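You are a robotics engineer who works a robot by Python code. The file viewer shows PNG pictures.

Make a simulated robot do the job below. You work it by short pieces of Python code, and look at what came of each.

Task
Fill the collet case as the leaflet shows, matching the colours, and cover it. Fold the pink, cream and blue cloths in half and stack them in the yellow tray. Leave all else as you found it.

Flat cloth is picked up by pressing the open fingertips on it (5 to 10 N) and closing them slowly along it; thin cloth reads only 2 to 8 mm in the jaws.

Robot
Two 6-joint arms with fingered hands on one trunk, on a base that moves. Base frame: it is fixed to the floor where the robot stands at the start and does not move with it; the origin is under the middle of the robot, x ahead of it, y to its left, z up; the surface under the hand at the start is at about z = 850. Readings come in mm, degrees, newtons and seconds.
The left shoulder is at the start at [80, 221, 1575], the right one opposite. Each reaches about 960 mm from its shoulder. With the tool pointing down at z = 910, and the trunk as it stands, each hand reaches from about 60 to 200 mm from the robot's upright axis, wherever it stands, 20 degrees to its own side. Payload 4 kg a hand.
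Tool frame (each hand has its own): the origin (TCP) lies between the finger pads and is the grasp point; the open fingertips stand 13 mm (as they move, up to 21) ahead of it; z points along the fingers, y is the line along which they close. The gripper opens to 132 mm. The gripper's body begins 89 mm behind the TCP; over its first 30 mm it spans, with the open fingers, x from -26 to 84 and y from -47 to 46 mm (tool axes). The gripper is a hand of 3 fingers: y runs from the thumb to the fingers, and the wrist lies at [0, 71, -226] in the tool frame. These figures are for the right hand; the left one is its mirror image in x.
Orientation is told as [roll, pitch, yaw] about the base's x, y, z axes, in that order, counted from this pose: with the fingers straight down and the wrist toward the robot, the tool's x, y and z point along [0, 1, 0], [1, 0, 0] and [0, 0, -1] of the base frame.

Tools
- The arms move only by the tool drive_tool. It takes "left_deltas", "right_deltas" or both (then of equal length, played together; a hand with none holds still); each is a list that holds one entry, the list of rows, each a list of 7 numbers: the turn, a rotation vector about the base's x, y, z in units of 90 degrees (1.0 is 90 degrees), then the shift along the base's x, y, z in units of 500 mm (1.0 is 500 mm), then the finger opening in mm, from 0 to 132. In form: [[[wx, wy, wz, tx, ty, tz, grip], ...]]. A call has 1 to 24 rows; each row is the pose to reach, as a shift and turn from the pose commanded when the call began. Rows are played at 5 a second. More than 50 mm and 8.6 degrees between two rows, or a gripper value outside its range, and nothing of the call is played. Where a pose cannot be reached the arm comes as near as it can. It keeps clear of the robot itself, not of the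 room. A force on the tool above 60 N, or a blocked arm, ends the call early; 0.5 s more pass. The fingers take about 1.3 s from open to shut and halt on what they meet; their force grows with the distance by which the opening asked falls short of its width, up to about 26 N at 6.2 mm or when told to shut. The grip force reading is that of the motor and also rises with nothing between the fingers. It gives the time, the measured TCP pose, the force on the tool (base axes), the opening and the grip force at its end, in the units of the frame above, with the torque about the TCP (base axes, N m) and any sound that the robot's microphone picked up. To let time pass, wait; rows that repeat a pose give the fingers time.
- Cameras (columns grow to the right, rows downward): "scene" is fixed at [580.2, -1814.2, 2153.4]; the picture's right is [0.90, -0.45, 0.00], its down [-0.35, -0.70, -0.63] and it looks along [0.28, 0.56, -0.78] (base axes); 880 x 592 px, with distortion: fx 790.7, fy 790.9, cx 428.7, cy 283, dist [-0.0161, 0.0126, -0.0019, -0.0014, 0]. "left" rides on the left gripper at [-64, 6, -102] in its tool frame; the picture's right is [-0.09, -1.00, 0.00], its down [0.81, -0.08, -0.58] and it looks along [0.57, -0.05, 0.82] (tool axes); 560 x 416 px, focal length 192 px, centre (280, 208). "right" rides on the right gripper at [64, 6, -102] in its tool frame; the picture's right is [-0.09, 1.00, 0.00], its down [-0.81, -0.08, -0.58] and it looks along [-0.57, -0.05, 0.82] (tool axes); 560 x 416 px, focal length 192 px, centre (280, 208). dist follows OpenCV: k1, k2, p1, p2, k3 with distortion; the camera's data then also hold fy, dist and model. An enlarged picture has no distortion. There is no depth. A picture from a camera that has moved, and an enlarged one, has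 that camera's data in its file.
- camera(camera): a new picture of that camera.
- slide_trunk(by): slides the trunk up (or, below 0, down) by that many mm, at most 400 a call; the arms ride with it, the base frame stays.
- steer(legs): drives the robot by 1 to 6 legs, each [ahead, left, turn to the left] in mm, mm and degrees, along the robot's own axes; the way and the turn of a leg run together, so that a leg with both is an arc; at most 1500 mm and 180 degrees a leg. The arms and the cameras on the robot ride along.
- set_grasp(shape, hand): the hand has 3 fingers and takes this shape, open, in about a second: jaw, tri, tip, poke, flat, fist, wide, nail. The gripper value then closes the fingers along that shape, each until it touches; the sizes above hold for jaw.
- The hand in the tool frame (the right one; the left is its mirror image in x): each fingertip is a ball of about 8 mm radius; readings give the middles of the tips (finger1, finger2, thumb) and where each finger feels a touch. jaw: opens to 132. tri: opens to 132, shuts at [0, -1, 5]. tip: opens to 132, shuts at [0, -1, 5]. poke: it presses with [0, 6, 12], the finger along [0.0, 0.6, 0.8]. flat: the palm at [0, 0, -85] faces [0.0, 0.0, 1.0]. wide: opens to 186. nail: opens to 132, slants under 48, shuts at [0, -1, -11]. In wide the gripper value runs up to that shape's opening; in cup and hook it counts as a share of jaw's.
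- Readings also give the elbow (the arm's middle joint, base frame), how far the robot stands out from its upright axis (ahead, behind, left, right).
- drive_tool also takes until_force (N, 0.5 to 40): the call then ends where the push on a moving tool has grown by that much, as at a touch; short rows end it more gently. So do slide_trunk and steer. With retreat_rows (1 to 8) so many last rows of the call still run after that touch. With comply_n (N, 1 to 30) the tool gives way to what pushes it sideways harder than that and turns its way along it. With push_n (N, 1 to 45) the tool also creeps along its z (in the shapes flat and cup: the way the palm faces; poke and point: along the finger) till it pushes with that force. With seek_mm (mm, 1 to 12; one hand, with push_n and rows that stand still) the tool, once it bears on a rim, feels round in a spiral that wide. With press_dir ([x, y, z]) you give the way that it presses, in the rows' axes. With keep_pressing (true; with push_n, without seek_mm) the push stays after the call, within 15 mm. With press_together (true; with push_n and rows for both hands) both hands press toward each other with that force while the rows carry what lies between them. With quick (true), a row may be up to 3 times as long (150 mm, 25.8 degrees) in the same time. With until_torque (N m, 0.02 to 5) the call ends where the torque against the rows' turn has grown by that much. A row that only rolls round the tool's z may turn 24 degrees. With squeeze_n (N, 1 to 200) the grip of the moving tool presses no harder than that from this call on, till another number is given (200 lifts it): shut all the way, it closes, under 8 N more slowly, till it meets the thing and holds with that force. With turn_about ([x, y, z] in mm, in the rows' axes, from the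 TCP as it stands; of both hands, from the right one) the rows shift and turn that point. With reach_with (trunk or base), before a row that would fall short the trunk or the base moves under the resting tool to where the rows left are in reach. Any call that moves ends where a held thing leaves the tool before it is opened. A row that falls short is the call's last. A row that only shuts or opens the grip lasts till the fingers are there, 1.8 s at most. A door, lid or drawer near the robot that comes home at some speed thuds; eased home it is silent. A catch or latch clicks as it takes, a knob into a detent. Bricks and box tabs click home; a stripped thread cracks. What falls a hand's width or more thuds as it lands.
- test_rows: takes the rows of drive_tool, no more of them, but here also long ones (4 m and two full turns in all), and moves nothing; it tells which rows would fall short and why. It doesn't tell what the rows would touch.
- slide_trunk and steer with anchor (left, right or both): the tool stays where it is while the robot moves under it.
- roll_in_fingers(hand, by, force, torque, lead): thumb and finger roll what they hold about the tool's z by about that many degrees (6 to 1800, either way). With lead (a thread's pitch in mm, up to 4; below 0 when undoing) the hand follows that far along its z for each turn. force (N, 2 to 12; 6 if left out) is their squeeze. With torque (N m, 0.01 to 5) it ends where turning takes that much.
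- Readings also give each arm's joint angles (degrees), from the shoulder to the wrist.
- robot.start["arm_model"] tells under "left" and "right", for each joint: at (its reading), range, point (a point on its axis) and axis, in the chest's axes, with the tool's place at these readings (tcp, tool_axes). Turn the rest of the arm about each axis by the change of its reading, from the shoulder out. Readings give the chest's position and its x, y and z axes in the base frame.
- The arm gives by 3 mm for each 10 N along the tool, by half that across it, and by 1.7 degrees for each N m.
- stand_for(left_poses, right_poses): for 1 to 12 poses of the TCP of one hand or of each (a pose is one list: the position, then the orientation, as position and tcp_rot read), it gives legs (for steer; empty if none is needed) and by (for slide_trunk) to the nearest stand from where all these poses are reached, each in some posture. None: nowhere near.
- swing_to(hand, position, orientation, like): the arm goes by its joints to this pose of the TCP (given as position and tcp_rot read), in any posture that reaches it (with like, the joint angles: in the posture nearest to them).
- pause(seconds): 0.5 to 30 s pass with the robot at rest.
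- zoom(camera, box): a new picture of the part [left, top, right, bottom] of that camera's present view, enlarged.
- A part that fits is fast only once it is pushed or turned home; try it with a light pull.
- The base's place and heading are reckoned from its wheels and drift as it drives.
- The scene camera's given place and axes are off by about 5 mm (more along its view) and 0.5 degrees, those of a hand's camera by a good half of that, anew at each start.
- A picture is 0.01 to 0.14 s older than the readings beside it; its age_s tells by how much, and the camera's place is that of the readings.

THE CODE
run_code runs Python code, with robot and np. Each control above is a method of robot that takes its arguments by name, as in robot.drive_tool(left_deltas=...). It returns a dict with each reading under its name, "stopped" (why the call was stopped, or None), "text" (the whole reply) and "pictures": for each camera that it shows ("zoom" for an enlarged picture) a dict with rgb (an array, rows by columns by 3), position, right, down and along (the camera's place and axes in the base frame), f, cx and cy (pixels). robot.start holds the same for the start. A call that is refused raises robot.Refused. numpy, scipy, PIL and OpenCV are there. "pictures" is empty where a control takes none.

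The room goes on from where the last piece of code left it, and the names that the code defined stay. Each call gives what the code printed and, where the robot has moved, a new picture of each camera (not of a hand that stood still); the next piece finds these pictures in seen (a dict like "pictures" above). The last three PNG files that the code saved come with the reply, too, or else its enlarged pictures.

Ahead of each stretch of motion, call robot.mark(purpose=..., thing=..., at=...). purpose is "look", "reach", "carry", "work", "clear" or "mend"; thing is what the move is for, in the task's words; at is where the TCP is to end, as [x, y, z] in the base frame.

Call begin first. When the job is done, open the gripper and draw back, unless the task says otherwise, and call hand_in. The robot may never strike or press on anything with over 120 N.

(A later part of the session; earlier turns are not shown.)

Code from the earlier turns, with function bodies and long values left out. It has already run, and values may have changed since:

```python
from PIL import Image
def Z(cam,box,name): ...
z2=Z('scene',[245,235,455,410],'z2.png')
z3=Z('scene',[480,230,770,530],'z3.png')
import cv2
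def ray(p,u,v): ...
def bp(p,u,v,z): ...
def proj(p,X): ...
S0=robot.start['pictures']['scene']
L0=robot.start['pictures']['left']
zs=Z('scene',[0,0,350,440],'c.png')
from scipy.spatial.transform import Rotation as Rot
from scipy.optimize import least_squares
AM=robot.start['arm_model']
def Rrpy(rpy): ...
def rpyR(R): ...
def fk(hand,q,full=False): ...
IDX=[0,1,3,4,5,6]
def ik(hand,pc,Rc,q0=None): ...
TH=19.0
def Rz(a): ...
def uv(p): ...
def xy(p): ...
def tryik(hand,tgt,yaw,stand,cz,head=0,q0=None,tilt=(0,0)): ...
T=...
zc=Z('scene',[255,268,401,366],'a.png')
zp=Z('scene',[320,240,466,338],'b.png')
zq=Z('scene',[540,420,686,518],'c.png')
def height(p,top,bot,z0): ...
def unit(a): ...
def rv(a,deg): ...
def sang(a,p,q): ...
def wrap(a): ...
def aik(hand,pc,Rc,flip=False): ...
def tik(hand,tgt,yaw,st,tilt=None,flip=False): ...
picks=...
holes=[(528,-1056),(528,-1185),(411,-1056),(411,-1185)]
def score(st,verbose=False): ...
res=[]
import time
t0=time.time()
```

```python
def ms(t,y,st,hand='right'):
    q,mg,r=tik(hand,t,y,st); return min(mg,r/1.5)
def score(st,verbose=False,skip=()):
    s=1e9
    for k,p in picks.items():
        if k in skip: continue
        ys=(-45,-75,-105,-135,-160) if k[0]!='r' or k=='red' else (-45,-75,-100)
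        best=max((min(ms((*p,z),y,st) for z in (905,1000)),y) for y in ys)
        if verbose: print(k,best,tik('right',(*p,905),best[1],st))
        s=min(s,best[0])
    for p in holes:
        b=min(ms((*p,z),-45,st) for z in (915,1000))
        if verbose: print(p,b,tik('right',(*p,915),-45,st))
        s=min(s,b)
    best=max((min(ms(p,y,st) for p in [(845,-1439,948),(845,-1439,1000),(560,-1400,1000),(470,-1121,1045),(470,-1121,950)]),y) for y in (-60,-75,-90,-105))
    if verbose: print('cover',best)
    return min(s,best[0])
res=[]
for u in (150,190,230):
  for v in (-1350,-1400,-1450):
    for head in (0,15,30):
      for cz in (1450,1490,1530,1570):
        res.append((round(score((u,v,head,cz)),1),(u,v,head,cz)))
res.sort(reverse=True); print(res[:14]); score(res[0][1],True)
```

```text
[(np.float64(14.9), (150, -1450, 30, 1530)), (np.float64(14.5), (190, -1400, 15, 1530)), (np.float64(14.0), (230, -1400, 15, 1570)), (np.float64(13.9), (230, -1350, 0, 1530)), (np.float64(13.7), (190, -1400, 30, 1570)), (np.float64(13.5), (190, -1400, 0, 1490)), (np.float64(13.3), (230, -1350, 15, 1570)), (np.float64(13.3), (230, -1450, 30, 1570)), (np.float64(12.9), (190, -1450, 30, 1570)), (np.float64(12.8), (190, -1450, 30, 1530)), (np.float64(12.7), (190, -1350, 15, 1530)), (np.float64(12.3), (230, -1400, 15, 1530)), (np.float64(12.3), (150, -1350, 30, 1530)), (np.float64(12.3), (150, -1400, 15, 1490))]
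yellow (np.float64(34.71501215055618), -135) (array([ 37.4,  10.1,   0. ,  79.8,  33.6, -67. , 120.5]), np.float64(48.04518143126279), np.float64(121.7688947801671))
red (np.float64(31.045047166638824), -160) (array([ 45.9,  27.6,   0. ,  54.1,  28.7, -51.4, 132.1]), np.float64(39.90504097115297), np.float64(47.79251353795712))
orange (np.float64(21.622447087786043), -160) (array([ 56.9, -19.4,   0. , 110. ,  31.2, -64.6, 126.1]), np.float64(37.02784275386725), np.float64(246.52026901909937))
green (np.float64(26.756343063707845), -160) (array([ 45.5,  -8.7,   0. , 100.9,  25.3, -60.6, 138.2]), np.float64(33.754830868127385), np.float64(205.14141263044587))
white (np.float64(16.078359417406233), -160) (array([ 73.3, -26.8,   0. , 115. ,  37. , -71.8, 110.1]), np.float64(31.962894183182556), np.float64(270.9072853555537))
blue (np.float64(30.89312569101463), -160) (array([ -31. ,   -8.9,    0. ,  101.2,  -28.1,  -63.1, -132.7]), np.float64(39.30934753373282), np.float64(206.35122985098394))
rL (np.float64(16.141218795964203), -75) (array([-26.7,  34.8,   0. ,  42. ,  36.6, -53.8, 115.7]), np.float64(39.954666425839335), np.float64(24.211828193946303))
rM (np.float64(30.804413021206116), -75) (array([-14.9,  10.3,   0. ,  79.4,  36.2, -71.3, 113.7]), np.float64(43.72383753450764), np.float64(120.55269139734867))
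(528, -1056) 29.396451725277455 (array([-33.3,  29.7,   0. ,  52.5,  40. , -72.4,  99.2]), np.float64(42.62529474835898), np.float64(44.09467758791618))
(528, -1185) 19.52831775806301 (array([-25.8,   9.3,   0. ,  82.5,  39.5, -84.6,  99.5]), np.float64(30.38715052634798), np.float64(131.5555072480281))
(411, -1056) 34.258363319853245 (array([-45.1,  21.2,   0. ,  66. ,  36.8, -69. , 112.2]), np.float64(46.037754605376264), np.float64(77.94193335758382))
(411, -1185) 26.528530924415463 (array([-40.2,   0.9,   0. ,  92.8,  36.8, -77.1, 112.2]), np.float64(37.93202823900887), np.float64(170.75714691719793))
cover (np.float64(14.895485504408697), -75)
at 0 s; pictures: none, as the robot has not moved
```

```python
ST=dict(robot.start)
LOG=[]
def upd(r):
    for k,v in r.items():
        if k!='pictures': ST[k]=v
    return r
def pose(hand):
    p=uv(ST[hand+'_position']); r=np.array(ST[hand+'_tcp_rot'],float); 
    return np.r_[p,r[0],r[1],wrap(r[2]-TH)]
def PR(w): return xy(w[:3]),Rrpy([w[3],w[4],w[5]+TH])
GRIP={'left':132.,'right':132.}
def dense(W,blend):
    W=[np.array(w,float) for w in W]; out=[W[0]]
    for i in range(1,len(W)):
        a,b=W[i-1],W[i]
        if i<len(W)-1:
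            c=W[i+1]; bl=blend[i-1] if hasattr(blend,'__len__') else blend
            f1=min(.5,bl/max(np.linalg.norm((b-a)[:3]),1e-6)); f2=min(.5,bl/max(np.linalg.norm((c-b)[:3]),1e-6))
            s,e=b+(a-b)*f1,b+(c-b)*f2
            st=out[-1]
            out+=[st+(s-st)*t for t in np.linspace(0,1,30)[1:]]
            out+=[(1-t)**2*s+2*t*(1-t)*b+t*t*e for t in np.linspace(0,1,30)[1:]]
        else:
            st=out[-1]; out+=[st+(b-st)*t for t in np.linspace(0,1,30)[1:]]
    return np.array(out)
def start7(hand,first):
    w0=np.r_[pose(hand),GRIP[hand]]
    if hand=='left' and w0[5]<-100: w0[5]+=360
    if hand=='right' and w0[5]>100: w0[5]-=360
    return w0
def plan(paths,step=46,astep=8.0,blend=50,n=None,ease=True):
    D={h:dense([start7(h,w[0])]+list(w),blend) for h,w in paths.items()}
    C={}
    for h,d in D.items():
        dd=np.diff(d,axis=0); c=np.maximum.reduce([np.linalg.norm(dd[:,:3],axis=1)/step,np.linalg.norm(dd[:,3:6],axis=1)/astep,np.abs(dd[:,6])/25])
        C[h]=np.r_[0,np.cumsum(c+1e-9)]
    tot=max(c[-1] for c in C.values())
    N=n or max(1,int(np.ceil(tot+(1.3 if ease and tot>1 else 0))))
    w=np.ones(N)
    if ease and N>=3: w[0]=.55; w[-1]=.4; 
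    if ease and N>=6: w[-2]=.8
    f=np.cumsum(w)/w.sum()
    return {h:np.array([[np.interp(t*C[h][-1],C[h],D[h][:,j]) for j in range(7)] for t in f]) for h in D}
def torows(hand,Wp,ref=None):
    p0,R0_=PR(pose(hand) if ref is None else ref); rows=[]
    for w in Wp:
        p,R=PR(w); rows.append([*(Rot.from_matrix(R@R0_.T).as_rotvec()/(np.pi/2)),*((p-p0)/500),float(np.clip(w[6],0,132))])
    return [[float(x) for x in r] for r in rows]
def stand():
    x,y,h=ST['robot x, y, heading']; p=uv([x,y,0]); return (p[0],p[1],h-TH,ST['chest position'][2])
def chk(P,st=None):
    st=st or stand()
    for h,Wp in P.items():
        out=[]
        for w in Wp:
            pc=Rz(-st[2])@(w[:3]-np.array([st[0],st[1],st[3]]))-np.array([5,0,0])
            out.append(aik(h,pc,Rz(-st[2])@Rrpy(w[3:6])))
        print(h,len(Wp),'rows; min joint margin %.1f, min reach margin %.1f'%(min(o[1] for o in out),min(o[2] for o in out)),'end q',out[-1][0])
def brief(r,hs=('right',)):
    s='t=%.1f stopped=%s'%(r['clock'],r['stopped'])
    for h in hs: s+=' | %s %s F=%s M=%s w=%.1f gf=%.1f'%(h,pose(h),uv(ST[h+'_wrist_force']),np.array2string(uv(ST[h+'_moment']),precision=2),ST[h+'_width'],ST[h+'_grasp_force'])
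    print(s)
def run(P,**kw):
    N=len(next(iter(P.values()))); ref={h:pose(h) for h in P}
    for i in range(0,N,24):
        a={h+'_deltas':[torows(h,P[h][i:i+24],ref[h])] for h in P}
        r=upd(robot.drive_tool(**a,**kw))
        for h in P: ref[h]=P[h][min(i+23,N-1)]; GRIP[h]=float(ref[h][6])
        if r['stopped']: break
    brief(r,tuple(P)); LOG.append(r['text']); return r
def test(P):
    print(robot.test_rows(**{h+'_deltas':[torows(h,P[h][:24])] for h in P})['text'])
def mark(purpose,thing,at): robot.mark(purpose=purpose,thing=thing,at=[float(round(x,1)) for x in xy(at[:3])])
for st in [(200,-1410,27,1575),(210,-1400,25,1575),(200,-1400,20,1530)]: print(st,score(st))
SA=(205,-1410,27,1575); score(SA,True)
def tostand(w,sa,sb):
    # pose w (table frame) at stand sa -> same robot-relative pose at stand sb
    p=Rz(sb[2]-sa[2])@(np.array(w[:3],float)-[sa[0],sa[1],0])+[sb[0],sb[1],0]
    return np.r_[p,w[3],w[4],w[5]+sb[2]-sa[2],w[6]]
wr=tostand([821,-1607,1050,0,0,-125,66],SA,stand()); wl=tostand([400,-760,1040,0,0,175,132],SA,stand())
print(wr,wl,pose('right'),pose('left'))
P=plan({'right':[wr],'left':[wl]}); chk(P); test(P)
```

```text
(200, -1410, 27, 1575) 15.773566853511284
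(210, -1400, 25, 1575) 15.241293853264196
(200, -1400, 20, 1530) 11.980871549217227
yellow (np.float64(36.90733869455633), -135) (array([ 39.6,   4.6,   0. ,  79. ,  36.8, -64.9, 112. ]), np.float64(50.12000824640975), np.float64(119.1000789570993))
red (np.float64(31.168593458697085), -160) (array([ 47.7,  22.9,   0. ,  53.7,  33.4, -49.5, 123.4]), np.float64(48.57873880302475), np.float64(46.752890188045626))
orange (np.float64(25.957747776388004), -160) (array([ 66. , -21.6,   0. , 104. ,  37.4, -64.7, 109.9]), np.float64(40.96774867542649), np.float64(219.012740716601))
green (np.float64(33.104124318045336), -160) (array([ 50.9, -12.8,   0. ,  97.1,  31.7, -57.6, 125.3]), np.float64(46.744103141764185), np.float64(188.86142610228296))
white (np.float64(20.860989367175705), -160) (array([ 86.1, -26.2,   0. , 107.1,  40.4, -76. ,  92.4]), np.float64(20.860989367175705), np.float64(232.86635678871198))
blue (np.float64(32.2839013278205), -75) (array([-19.9, -13.8,   0. ,  97.9,  37. , -65.6, 111.8]), np.float64(49.0753015135093), np.float64(192.28289775699795))
rL (np.float64(24.66742662322008), -75) (array([-32.2,  25.9,   0. ,  49.1,  36.6, -50.9, 116.8]), np.float64(47.05285704215659), np.float64(37.00113993483012))
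rM (np.float64(36.21114526984725), -75) (array([-19.6,   2.7,   0. ,  81.4,  37.1, -65.7, 111.5]), np.float64(49.33646594994528), np.float64(127.33428005326334))
(528, -1056) 34.84937119819769 (array([-39.5,  22.1,   0. ,  56.9,  40.4, -67.9,  99.5]), np.float64(47.10767572072173), np.float64(54.211774426654074))
(528, -1185) 25.860935332528797 (array([-31.9,   2. ,   0. ,  83.9,  39.8, -78. ,  98.2]), np.float64(36.98923228194472), np.float64(136.352877206838))
(411, -1056) 40.520823371985884 (array([-52.7,  15.5,   0. ,  66.7,  36.9, -62.2, 112.9]), np.float64(52.78255958131444), np.float64(79.97832358612186))
(411, -1185) 35.37711819406151 (array([-48.9,  -5. ,   0. ,  91.6,  36.7, -68. , 112.5]), np.float64(46.99354278529317), np.float64(165.9196693479214))
cover (np.float64(15.544569883417523), -75)
[ 286.6 -580.5 1050.     0.     0.  -171.    66. ] [ 603.5  310.7 1040.     0.     0.   129.   132. ] [ 369.1 -580.2  946.7    0.1    0.1  -19. ] [ 542.8 -166.6  946.9    0.     0.   -19. ]
right 21 rows; min joint margin -9.2, min reach margin 25.6 end q [ 40.4   6.1   0.  101.6  36.6 -90.6 117.7]
left 21 rows; min joint margin -2.2, min reach margin 12.6 end q [ 43.   10.9   0.   94.   38.2 -92.1 110.9]
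left hand would fall short: row 3, 4, 5, 6, 7, 8, 9, 10, 11 (row 3: joint 5 at its end (1 is at the shoulder); short by 18.0 mm and 5.0 degrees; another posture of the arm reaches the last pose; with reach_with the robot looks for a place from which the rows are in reach)
right hand would fall short: row 1, 2, 3, 4, 5, 6, 7, 8, 9, 10, 11, 12, 13, 14, 15, 16, 17, 18, 19, 20, 21 (row 1: joint 5 at its end (1 is at the shoulder); short by 3.0 mm and 2.0 degrees; another posture of the arm reaches the last pose; with reach_with the robot looks for a place from which the rows are in reach)
left fingertips at the last pose, as now bent (base frame): [[411.0, 541.0, 1037.0], [398.0, 521.0, 1037.0], [531.0, 452.0, 1038.0]]
right fingertips at the last pose, as now bent (base frame): [[399.0, -500.0, 1047.0], [388.0, -479.0, 1047.0], [525.0, -419.0, 1047.0]]
at 0 s; pictures: scene
```

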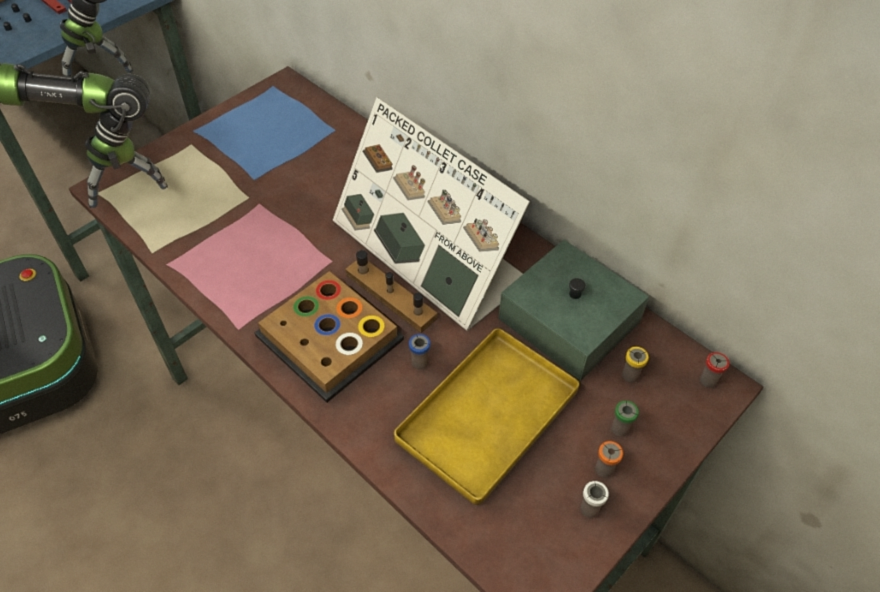

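```python
def chest():
    return np.array(ST['chest position']),np.array(ST['chest axes']).T
def q2w(hand,q,g):
    c,A=chest(); T_,R_=fk(hand,q); p=uv(c+A@T_); r=rpyR(A@R_); return np.r_[p,r[0],r[1],r[2]-TH,g]
def w2q(hand,w,flip=False):
    c,A=chest(); p,R=PR(w); return aik(hand,A.T@(p-c),A.T@R,flip)
def jplan(hand,w,N):
    q0=np.array(ST[hand+'_joint angles']); q1=w2q(hand,w)[0]
    ww=np.ones(N); ww[0]=.55; ww[-1]=.4; ww[-2]=.8; f=np.cumsum(ww)/ww.sum()
    e0=np.r_[pose(hand)-q2w(hand,q0,0)[:6]]; e0[3:]=wrap(e0[3:])
    out=[]
    for t in f:
        x=q2w(hand,q0+(q1-q0)*t,GRIP[hand]+(w[6]-GRIP[hand])*t); x[:6]+=e0*(1-t); out.append(x)
    out[-1]=np.array(w,float)
    return np.array(out)
P={'right':jplan('right',wr,22),'left':jplan('left',wl,22)}
print(P['right'][::3]);print(P['left'][::3]); test(P)
zcov=Z('scene',[480,235,680,385],'a.png'); ztray=Z('scene',[370,315,600,515],'b.png'); zcl=Z('scene',[80,70,360,340],'c.png')
```

```text
[[ 370.1 -586.8  946.3   -1.5   -1.8  -22.5  130.3]
 [ 368.6 -619.8  950.2   -6.6  -12.   -42.3  120.7]
 [ 355.8 -643.9  961.4   -6.3  -20.7  -64.2  111.2]
 [ 335.4 -655.   975.8   -1.4  -25.2  -88.8  101.6]
 [ 313.3 -651.6  991.1    4.6  -23.8 -114.    92.1]
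 [ 295.6 -634.4 1007.9    7.6  -17.2 -137.2   82.5]
 [ 286.7 -606.1 1029.1    5.3   -7.5 -157.4   73. ]
 [ 286.6 -580.5 1050.     0.     0.  -171.    66. ]]
[[ 555.3 -155.9  946.7    0.5   -1.   -15.2  132. ]
 [ 613.3  -88.7  949.     2.    -6.1    6.1  132. ]
 [ 652.2  -11.6  956.1    1.7   -9.6   27.8  132. ]
 [ 670.9   68.9  967.1    0.3  -11.3   49.9  132. ]
 [ 670.7  146.5  981.6   -1.3  -10.7   72.   132. ]
 [ 655.   216.4  999.5   -2.1   -8.1   93.6  132. ]
 [ 627.9  275.3 1021.2   -1.6   -3.8  114.3  132. ]
 [ 603.5  310.7 1040.     0.     0.   129.   132. ]]
every row is in reach
left fingertips at the last pose, as now bent (base frame): [[411.0, 541.0, 1037.0], [398.0, 521.0, 1037.0], [531.0, 452.0, 1038.0]]
right fingertips at the last pose, as now bent (base frame): [[399.0, -500.0, 1047.0], [388.0, -479.0, 1047.0], [525.0, -419.0, 1047.0]]
at 0 s; pictures: scene, a.png, b.png, c.png
```

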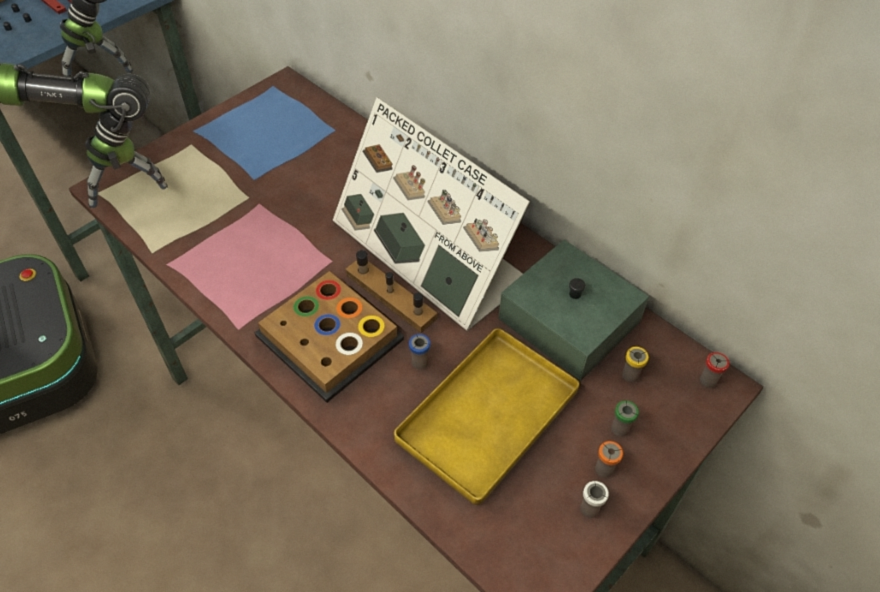

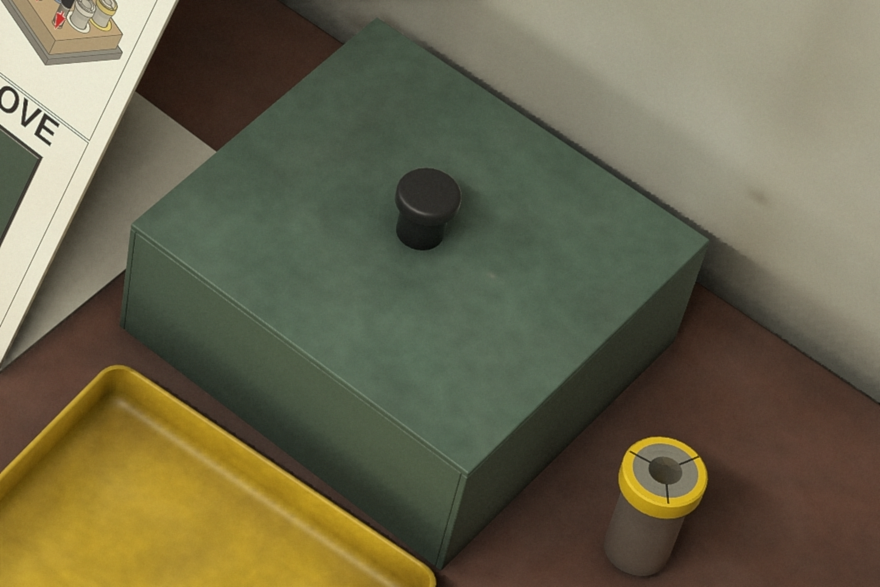

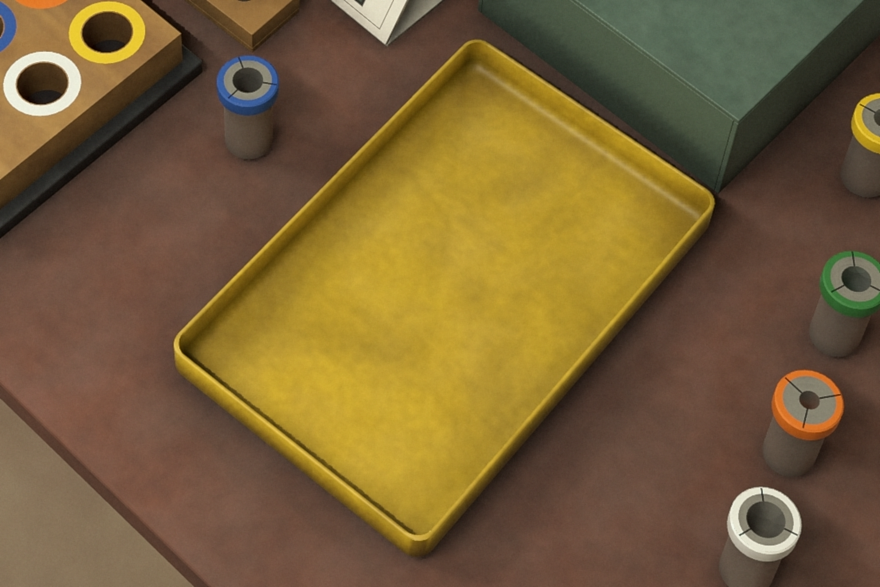

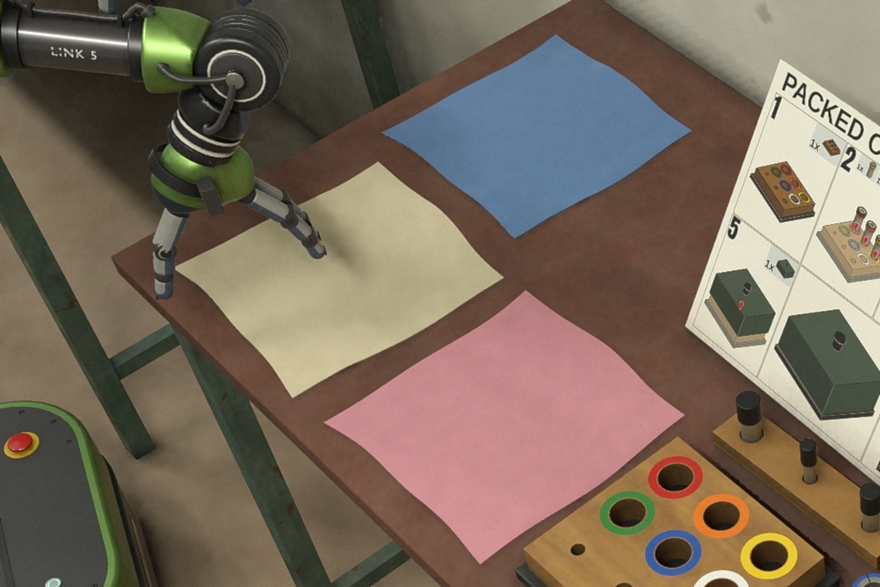

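```python
def plane(p,a,b):
    o,d1=ray(p,*a); _,d2=ray(p,*b); n=np.cross(d1,d2); return n/np.linalg.norm(n),o
n1,o1=plane(L0,(190,312),(365,292)); n2,o2=plane(zs,(60,92),(260,10))
X=np.linalg.solve(np.array([n1,n2,[1,0,0]]),[n1@o1,n2@o2,550]); print('bench edge',uv(X))
print([uv(bp(zs,u,v,X[2])) for u,v in [(30,55),(12,38),(93,27),(68,38),(135,12)]])
Pl=P['left'].copy(); t=np.linspace(0,1,len(Pl)); Pl[:,2]+=22*np.sin(np.pi*t**1.3)**2
P['left']=Pl; chk(P); test(P)
```

```text
bench edge [777.  567.2 595.3]
[array([536.6, 785.5, 595.3]), array([538.6, 889.7, 595.3]), array([708.8, 787.5, 595.3]), array([639.5, 787.2, 595.3]), array([820.5, 773. , 595.3])]
right 22 rows; min joint margin 1.7, min reach margin 26.8 end q [ 40.4   6.1   0.  101.6  36.6 -90.6 117.7]
left 22 rows; min joint margin 8.7, min reach margin 5.7 end q [ 43.   10.9   0.   94.   38.2 -92.1 110.9]
every row is in reach
left fingertips at the last pose, as now bent (base frame): [[411.0, 541.0, 1037.0], [398.0, 521.0, 1037.0], [531.0, 452.0, 1038.0]]
right fingertips at the last pose, as now bent (base frame): [[399.0, -500.0, 1047.0], [388.0, -479.0, 1047.0], [525.0, -419.0, 1047.0]]
at 0 s; pictures: scene
```

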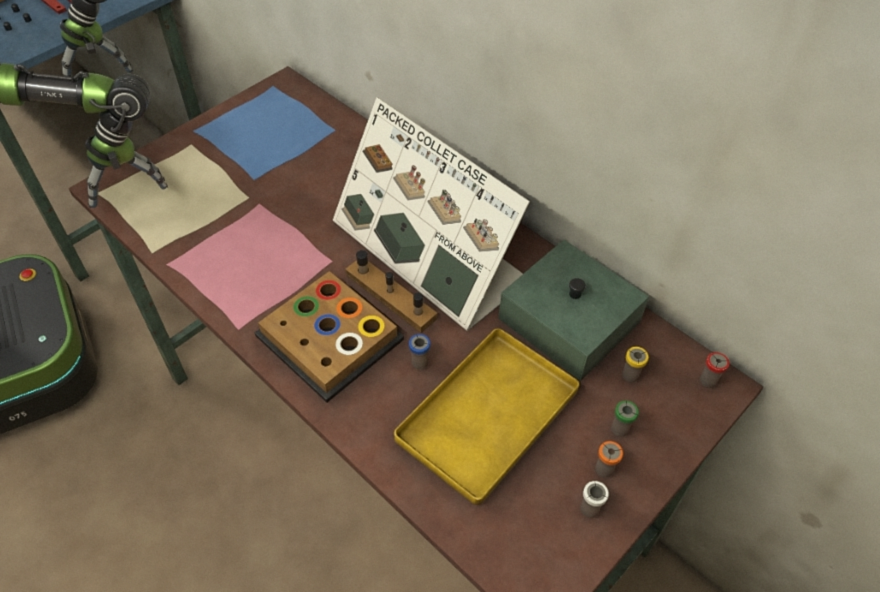

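```python
mark('reach','yellow collet',(821,-1607,1050))
r=run(P); print(r['text'])
```

```text
t=5.8 stopped=None | right [ 285.5 -579.1 1051.7   -0.1    0.  -170.8] F=[ 1.9 -3.6  0.5] M=[ 0.57  0.16 -0.05] w=65.4 gf=0.0 | left [ 602.2  312.5 1041.2   -0.2   -0.1  129.1] F=[ 2.9 -0.7  0.1] M=[0.14 0.56 0.04] w=131.9 gf=0.1
clock: 5.8
left_position: [467.7, 491.5, 1041.2]
left_tcp_rot: [-0.2, -0.1, 148.1]
left_wrist_force: [3.0, 0.3, 0.1]
left_moment: [-0.05, 0.57, 0.04]
left_width: 131.9
left_grasp_force: 0.1
left_shape: jaw
left_fingertips: [[-12.2, 74.3, 4.8], [12.9, 73.9, 5.4], [0.2, -74.3, 3.4]]
left_joint angles: [43.3, 10.8, 0.0, 94.6, 38.4, -92.5, 110.9]
left_elbow: [158.0, 295.0, 1214.0]
right_position: [458.5, -454.6, 1051.7]
right_tcp_rot: [-0.1, 0.0, -151.8]
right_wrist_force: [3.0, -2.8, 0.5]
right_moment: [0.49, 0.34, -0.05]
right_width: 65.4
right_grasp_force: 0.0
right_shape: jaw
right_fingertips: [[12.6, 41.6, 4.7], [-12.3, 41.0, 5.1], [0.7, -41.6, 4.0]]
right_joint angles: [40.4, 5.9, 0.0, 102.6, 36.9, -91.2, 118.0]
right_elbow: [138.0, -270.0, 1206.0]
left joints allow a turn about the tool's z of: [40.0, -60.0]
right joints allow a turn about the tool's z of: [50.0, -40.0]
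trunk travel left (down, up): [-827.0, 13.0]
robot x, y, heading: [0.6, -0.4, 0.0]
stands out: [550.0, 290.0, 590.0, 550.0]
chest position: [3.0, 0.2, 1574.7]
chest axes: [[1.0, 0.0, -0.0019], [0.0, 1.0, -0.0001], [0.0019, 0.0001, 1.0]]
at 6 s; pictures: scene, right, left
```

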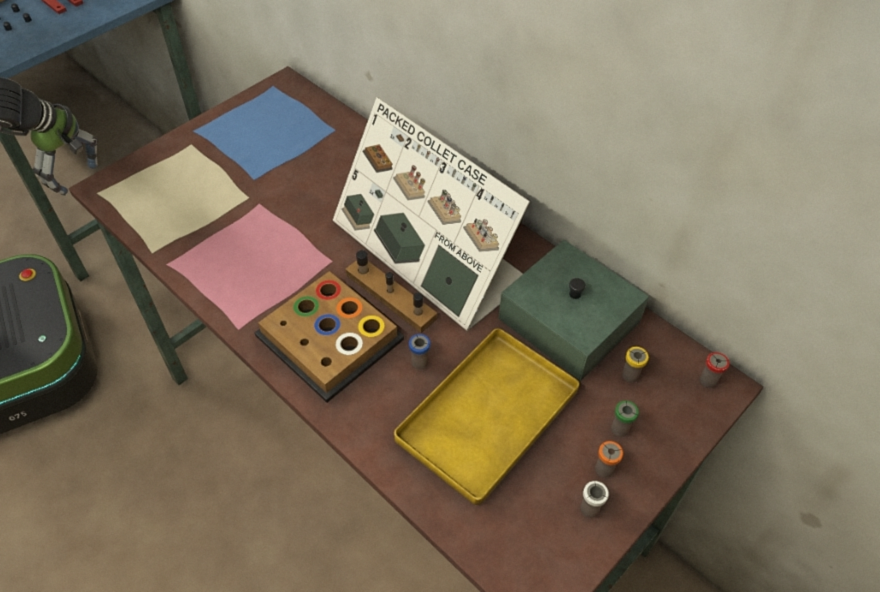

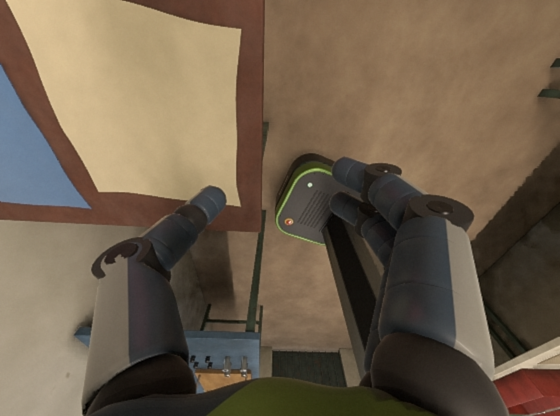

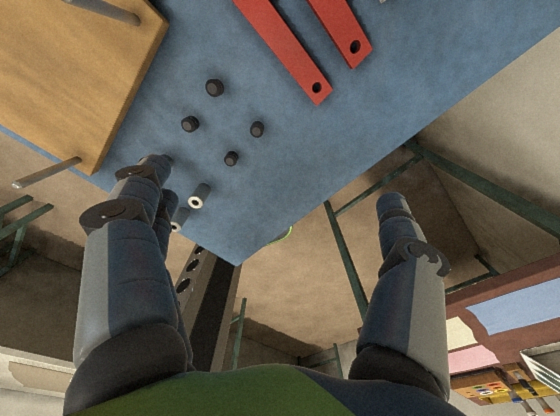

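```python
def leg(a,b):
    th=b[2]-a[2]; d=Rz(-a[2]-th/2)@np.array([b[0]-a[0],b[1]-a[1],0.]); h=np.radians(th/2)
    k=1 if abs(h)<1e-6 else h/np.sin(h)
    return [float(d[0]*k),float(d[1]*k),float(th)]
def drive(sts,**kw):
    a=stand(); L=[]
    for b in sts: L.append(leg(a,b)); a=b
    r=upd(robot.steer(legs=L,**kw)); print('legs',np.array(L),'stand',np.array(stand())); brief(r,('right','left')); return r
Rv1=seen['right']; S1=seen['scene']
mark('reach','yellow collet',(821,-1607,1050))
r=drive([(-10,-850,2),SA])
```

```text
legs [[ 115.9 -846.4   21. ]
 [  68.5 -600.7   25. ]] stand [  195.1 -1413.9    26.6  1574.7]
t=13.8 stopped=None | right [  804.  -1612.7  1052.5     0.      0.   -125.3] F=[ 3.3 -1.6  0.4] M=[ 0.35  0.43 -0.06] w=65.4 gf=0.0 | left [ 388.5 -762.8 1040.9   -0.1   -0.1  174.7] F=[1.5 1.9 0.9] M=[-0.35  0.34  0.03] w=131.9 gf=0.1
at 14 s; pictures: scene, right, left
```

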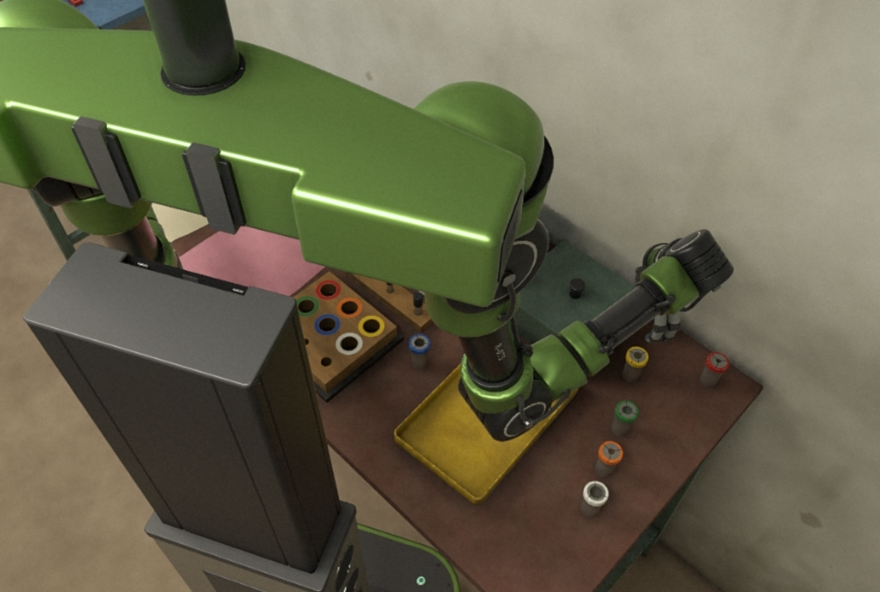

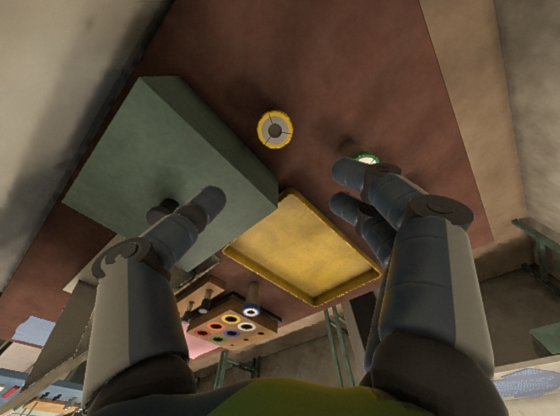

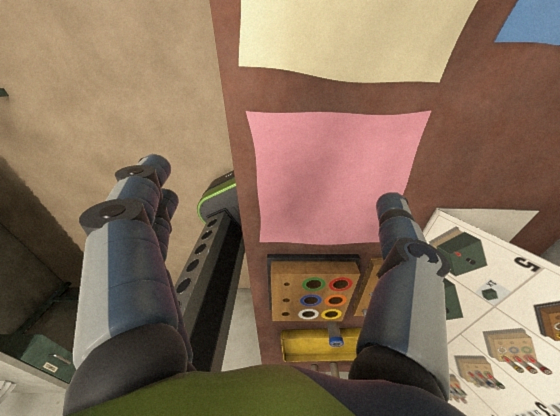

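```python
Rv2=seen['right']; Lv2=seen['left']
def ZC(cam,X,wpx,name=None,p=None):
    p=p or upd(robot.camera(camera=cam))['pictures'][cam]
    c=proj(p,xy(X)); H,W=p['rgb'].shape[:2]; hw=wpx/2; hh=hw*H/W
    cx=np.clip(c[0],hw,W-hw); cy=np.clip(c[1],hh,H-hh)
    z=robot.zoom(camera=cam,box=[int(round(cx-hw)),int(round(cy-hh)),int(round(cx+hw)),int(round(cy+hh))])['pictures']['zoom']
    z['cam']=cam
    if cam!='scene': z['tcp']=pose(cam)
    if name: Image.fromarray(z['rgb']).save(name)
    return z
a1=ZC('right',(821,-1607,917),110,'a.png')
a2=ZC('right',(470,-1121,890),110,'b.png')
l1=ZC('left',(470,-1121,890),110,'c.png')
print(a1['rgb'].shape,{k:v for k,v in a1.items() if k!='rgb'})
np.set_printoptions(precision=4); print(a1['right'],a1['down'],a1['along']); np.set_printoptions(precision=1)
```

```text
(416, 560, 3) {'position': array([ 1345.4, -1286.2,  1153.8]), 'right': array([-0.4, -0.9,  0. ]), 'down': array([-0.8,  0.3,  0.6]), 'along': array([-0.5,  0.2, -0.8]), 'f': 976.2, 'cx': 346.0, 'cy': 603.7, 'age_s': 0.03, 'cam': 'right', 'tcp': array([  804. , -1612.7,  1052.5,     0. ,     0. ,  -125.3])}
[-0.3686 -0.9296  0.0007] [-0.76    0.3018  0.5756] [-0.5353  0.2117 -0.8177]
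at 14 s; pictures: a.png, b.png, c.png
```

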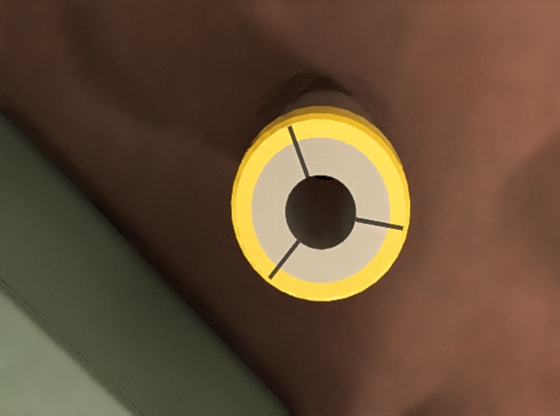

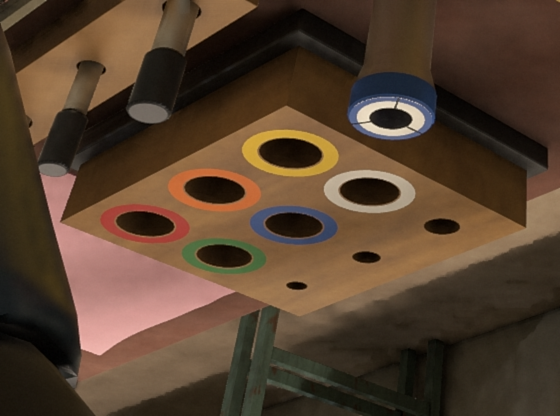

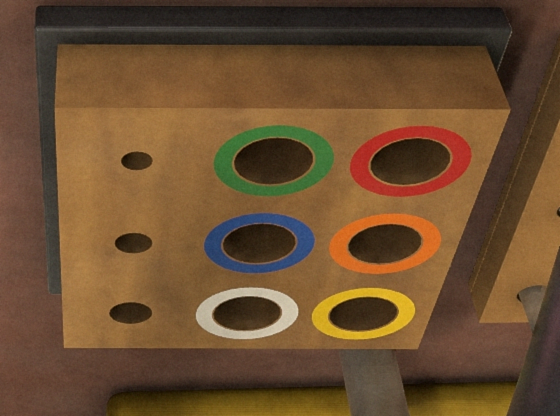

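```python
from scipy.ndimage import map_coordinates, gaussian_filter
CAL={'right':np.zeros(6),'left':np.zeros(6),'scene':np.zeros(6)}
def camM(p,cal=None):
    # camera origin and axes in table frame, with mount correction (camera frame: 3 shifts mm, 3 turns deg)
    M=Rz(-TH)@np.array([p['right'],p['down'],p['along']],float).T
    U,_,Vt=np.linalg.svd(M); M=U@Vt
    c=CAL[p.get('cam','scene')] if cal is None else cal
    return uv(p['position'])+M@c[:3], M@Rot.from_rotvec(np.radians(c[3:])).as_matrix()
def PJ(p,X,cal=None):
    o,M=camM(p,cal); c=(np.atleast_2d(X)-o)@M
    return np.c_[p['cx']+p['f']*c[:,0]/c[:,2],p['cy']+p['f']*c[:,1]/c[:,2]]
def RAY(p,px,cal=None):
    o,M=camM(p,cal); px=np.atleast_2d(px).astype(float)
    d=np.c_[(px[:,0]-p['cx'])/p['f'],(px[:,1]-p['cy'])/p['f'],np.ones(len(px))]@M.T
    return o,d/np.linalg.norm(d,axis=1)[:,None]
def BP(p,px,z,cal=None):
    o,d=RAY(p,px,cal); return o+d*((z-o[2])/d[:,2])[:,None]
def samp(p,px,sig=0.7):
    key='_g%g'%sig
    if key not in p: p[key]=np.dstack([gaussian_filter(p['rgb'][...,i].astype(float),sig) for i in range(3)])
    return np.stack([map_coordinates(p[key][...,i],[px[:,1],px[:,0]],order=1,cval=np.nan) for i in range(3)],-1)
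def circfit(p,c,r,win=2.5,n=72,arc=None,it=3,thr=4,fixr=False):
    c=np.array(c,float)
    for k in range(it):
        an=np.linspace(0,2*np.pi,n,endpoint=False) if arc is None else np.radians(np.linspace(*arc,n))
        w=win if k==0 else min(win,max(1.0,win/2))
        s=np.linspace(-w,w,41); E=[]
        for a in an:
            X=c+np.outer(r+s,[np.cos(a),np.sin(a),0]); px=PJ(p,X); v=samp(p,px)
            if np.isnan(v).any(): continue
            g=np.linalg.norm(np.diff(v,axis=0),axis=1); i=g.argmax()
            ppm=np.linalg.norm(px[1]-px[0])
            if g[i]/ppm<thr or i in (0,len(g)-1): continue
            m=g>0.6*g[i]; lo=i; hi=i
            while lo>0 and m[lo-1]: lo-=1
            while hi<len(g)-1 and m[hi+1]: hi+=1
            j=np.average(np.arange(lo,hi+1)+.5,weights=g[lo:hi+1]-.6*g[i]+1e-9)
            E.append([np.interp(j,np.arange(41),px[:,0]),np.interp(j,np.arange(41),px[:,1])])
        if len(E)<10: return None
        E=np.array(E); X=BP(p,E,c[2])
        f=lambda x: np.linalg.norm(X[:,:2]-x[:2],axis=1)-(r if fixr else x[2])
        so=least_squares(f,[c[0],c[1],r],loss='cauchy',f_scale=.15); c[:2]=so.x[:2]; r=r if fixr else so.x[2]
    ok=np.abs(so.fun)<max(.3,3*np.median(np.abs(so.fun)))
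    return dict(c=c,r=r,px=E[ok],rms=float(np.sqrt(np.mean(so.fun[ok]**2))),n=int(ok.sum()))
for z_ in (zc,zp,zq,z2,z3,zcov,ztray,zcl): z_['cam']='scene'
np.set_printoptions(precision=2)
f=circfit(a1,BP(a1,(321,211),917)[0],15,win=2); print('yellow top',f['c'],f['r'],f['rms'],f['n'])
names=['red','orange','yellow','green','blue','white']
OBS=[]
for p,pp in [(a2,[(145,223),(214,189),(291,153),(224,256),(294,224),(370,191)]),(l1,[(411,160),(385,243),(363,313),(274,160),(259,243),(247,313)]),(zc,[(442,131),(568,237),(699,347),(310,228),(436,339),(567,452)])]:
    for k,q in zip(names,pp):
        f=circfit(p,BP(p,q,890)[0],25.5,win=4); print(p['cam'],k,f['c'],round(f['r'],2),round(f['rms'],2),f['n'])
        OBS.append((p,'ring_'+k,f['px']))
```

```text
yellow top [  814.59 -1613.26   917.  ] 16.056413696626567 0.025820210523666516 72
right red [  509.87 -1043.52   890.  ] 26.56 0.14 69
right orange [  510.29 -1110.82   890.  ] 26.76 0.16 72
right yellow [  510.88 -1178.08   890.  ] 26.7 0.12 65
right green [  448.99 -1043.3    890.  ] 26.51 0.12 70
right blue [  449.55 -1110.68   890.  ] 26.61 0.12 71
right white [  450.1  -1177.99   890.  ] 26.79 0.16 68
left red [  522.65 -1085.65   890.  ] 26.12 0.07 72
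left orange [  522.4  -1151.86   890.  ] 26.33 0.09 72
left yellow [  522.14 -1218.12   890.  ] 26.35 0.11 71
left green [  462.85 -1085.3    890.  ] 26.09 0.07 72
left blue [  462.56 -1151.51   890.  ] 26.17 0.06 72
left white [  462.28 -1217.78   890.  ] 26.4 0.12 69
scene red [  528.14 -1055.68   890.  ] 25.59 0.04 72
scene orange [  528.06 -1120.26   890.  ] 25.68 0.04 72
scene yellow [  527.98 -1184.82   890.  ] 25.69 0.05 72
scene green [  469.58 -1055.75   890.  ] 25.58 0.04 72
scene blue [  469.51 -1120.3    890.  ] 25.62 0.04 72
scene white [  469.43 -1184.86   890.  ] 25.69 0.05 72
at 14 s; pictures: none, as the robot has not moved
```

```python
for q in [(428,188),(340,430)]:
    f=circfit(zq,BP(zq,q,927)[0],15.3,win=1.5); print('scene disc',f['c'],f['r'],f['rms'])
fy=circfit(a1,BP(a1,(321,211),927)[0],15.4,win=1.5); print(fy['c'],fy['r']); OBS.append((a1,'top_yellow',fy['px']))
c=fy['c']
mark('reach','yellow collet',(c[0],c[1],912))
r=run(plan({'right':[[c[0],c[1],965,0,0,-115,66]]}))
b1=ZC('right',c,150,'a.png'); f2=circfit(b1,c,15.4,win=2.5); print(f2['c'],f2['r'],f2['rms'],f2['n'])
b2=ZC('right',(520,-1130,900),110,'b.png')
```

```text
scene disc [  618.69 -1690.87   927.  ] 15.46887547024903 0.041923834935434605
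scene disc [  541.52 -1717.45   927.  ] 15.427317439517783 0.04251644690570966
[  816.23 -1614.98   927.  ] 15.37867902334194
t=15.4 stopped=None | right [  816.7  -1616.25   964.4      0.      -0.2   -114.9 ] F=[ 3.5 -1.2  0.7] M=[ 0.27  0.49 -0.05] w=65.5 gf=0.0
[  816.74 -1614.85   927.  ] 15.378576340062097 0.034574960954236116 71
at 15 s; pictures: scene, right, a.png, b.png
```

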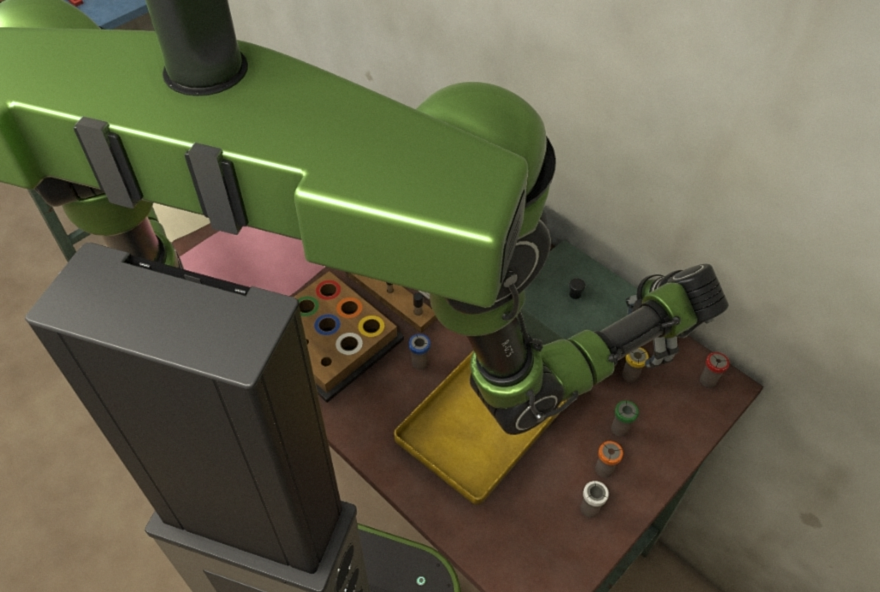

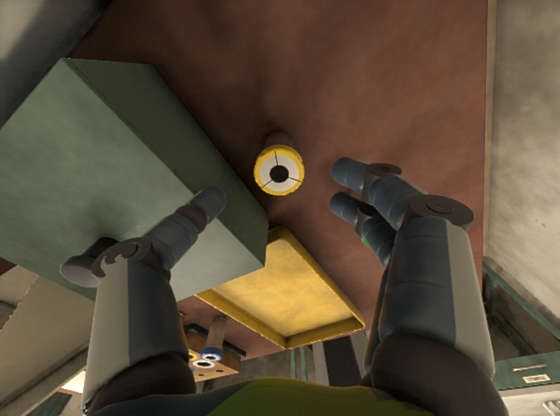

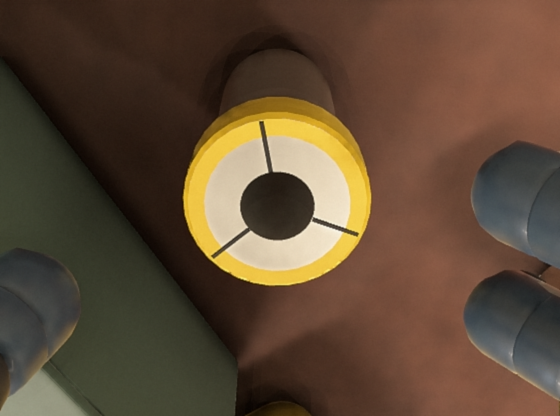

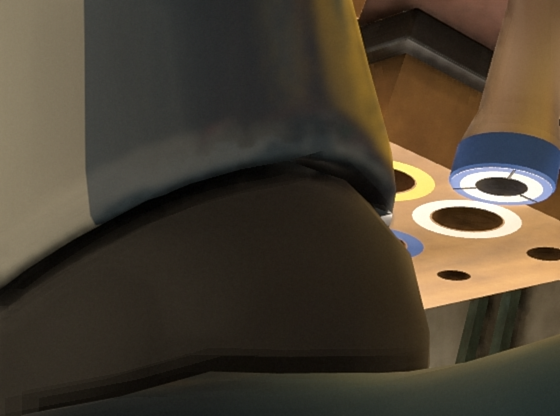

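```python
OBS.append((b1,'top_yellow',f2['px']))
def toolM(w): return np.array(w[:3]),Rrpy(w[3:6])
def drawc(img,p,c,r,col,cal=None,R=np.eye(3)):
    an=np.linspace(0,2*np.pi,120); px=PJ(p,np.array(c)+r*np.c_[np.cos(an),np.sin(an),0*an]@R.T,cal)
    cv2.polylines(img,[np.round(px*16).astype(np.int32)],True,col,1,cv2.LINE_AA,4)
def drawsph(img,p,c,r,col):
    o,M=camM(p); d=unit(np.array(c)-o); e1=unit(np.cross(d,[1,0,0.3])); drawc(img,p,c,r,col,R=np.c_[e1,np.cross(d,e1),d])
p=dict(seen['right']); p['cam']='right'
print('cover right top edge',BP(p,[(66,57),(268,268)],937),'bottom',BP(p,[(155,63),(268,228)],860))
t=ZC('right',pose('right')[:3],220); img=t['rgb'].copy(); o,R=toolM(pose('right'))
for ft in ST['right_fingertips']: drawsph(img,t,o+R@np.array(ft),8,(255,0,0))
Image.fromarray(img).resize((1120,832)).save('a.png'); print(ST['right_fingertips'])
```

```text
cover right top edge [[  935.43 -1554.4    937.  ]
 [  734.47 -1552.93   937.  ]] bottom [[  932.36 -1559.79   860.  ]
 [  726.46 -1543.52   860.  ]]
[[12.6, 41.6, 4.7], [-12.3, 41.0, 5.1], [0.7, -41.6, 4.0]]
at 15 s; pictures: a.png
```

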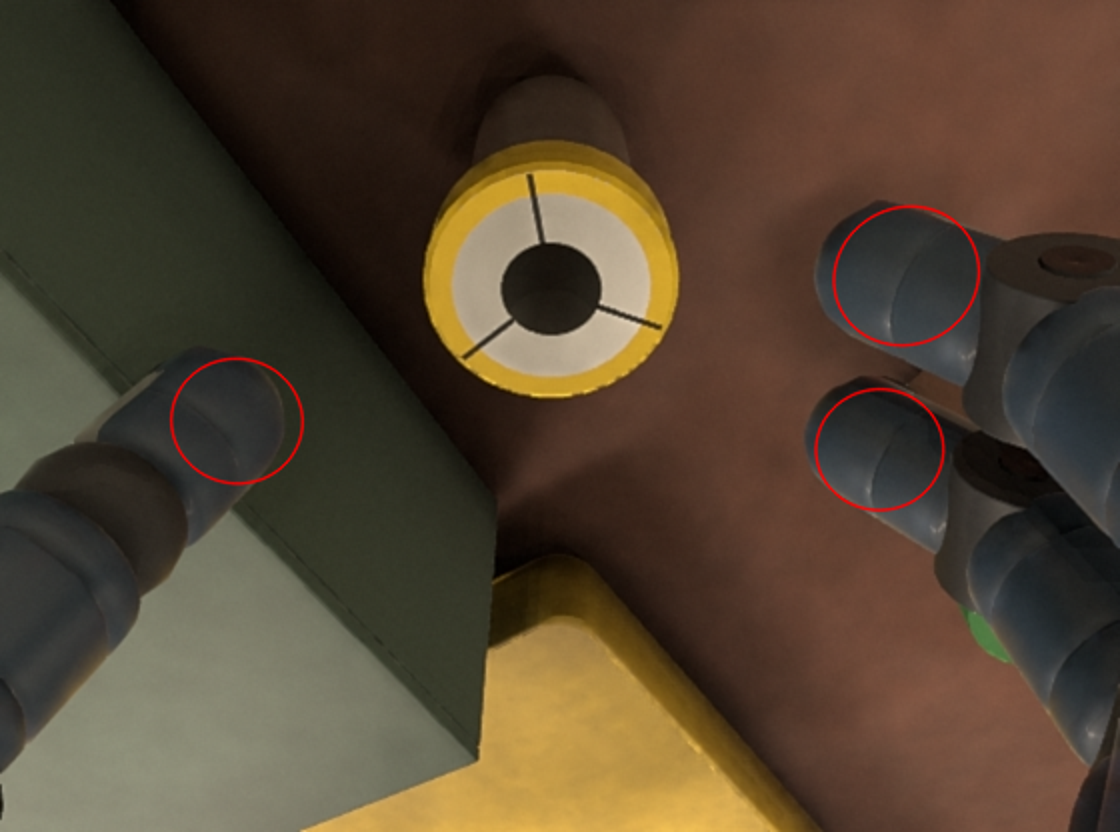

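```python
CAL['right']=np.array([1.9,0.7,0,0,0,0.])
f2=circfit(b1,c,15.4,win=3); c=f2['c']; print(c)
def ydir(yaw): return np.array([np.cos(np.radians(yaw)),np.sin(np.radians(yaw)),0])
def hold(hand,g,n=1,**kw):
    r=upd(robot.drive_tool(**{hand+'_deltas':[[[0,0,0,0,0,0,float(g)]]*n]},**kw)); GRIP[hand]=g; brief(r,(hand,)); return r
g=c-1.5*ydir(-115)
mark('reach','yellow collet',(g[0],g[1],914))
r=run(plan({'right':[[g[0],g[1],940,0,0,-115,55],[g[0],g[1],914,0,0,-115,55]]},step=20))
r=hold('right',0); print(r['text'])
g1=ZC('right',pose('right')[:3],170,'a.png')
```

```text
[  815.12 -1616.1    927.  ]
t=16.6 stopped=None | right [  816.17 -1615.32   913.6     -0.1      0.1   -115.  ] F=[ 3.4  -1.17  1.  ] M=[ 0.25  0.44 -0.03] w=54.2 gf=0.0
t=19.3 stopped=None | right [  816.14 -1615.42   913.5     -0.1      0.1   -115.  ] F=[ 3.12 -1.39  0.9 ] M=[ 0.29  0.4  -0.05] w=0.0 gf=25.8
clock: 19.3
left_position: [617.3, -595.6, 1041.4]
left_tcp_rot: [-0.1, -0.1, -166.3]
left_wrist_force: [0.8, 2.4, 0.8]
left_mean force: [0.99, 2.4, 0.88]
left_moment: [-0.47, 0.2, 0.04]
left_width: 131.9
left_grasp_force: 0.0
left_shape: jaw
left_fingertips: [[-12.2, 74.3, 4.8], [12.9, 73.9, 5.4], [0.2, -74.3, 3.4]]
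left_joint angles: [43.4, 10.8, 0.0, 94.7, 38.4, -92.6, 110.9]
left_elbow: [541.0, -954.0, 1213.0]
right_position: [1297.6, -1261.7, 913.5]
right_tcp_rot: [-0.1, 0.1, -96.0]
right_wrist_force: [3.4, -0.3, 0.9]
right_mean force: [3.35, -0.21, 0.93]
right_moment: [0.15, 0.47, -0.05]
right_width: 0.0
right_grasp_force: 25.8
right_shape: jaw
right_fingertips: [[11.9, 1.9, 2.7], [-12.4, 2.1, 3.4], [0.7, 0.0, 1.0]]
right_joint angles: [40.8, 9.4, 0.0, 74.9, 40.3, -78.8, 94.6]
right_elbow: [953.1, -1362.0, 1211.0]
right joints allow a turn about the tool's z of: [60.0, -90.0]
trunk travel left (down, up): [-827.0, 13.0]
robot x, y, heading: [644.9, -1273.5, 45.6]
stands out: [540.0, 290.0, 590.0, 570.0]
chest position: [643.3, -1270.9, 1574.7]
chest axes: [[0.7001, 0.714, -0.0019], [-0.714, 0.7001, -0.0001], [0.0013, 0.0014, 1.0]]
at 19 s; pictures: scene, right, a.png
```

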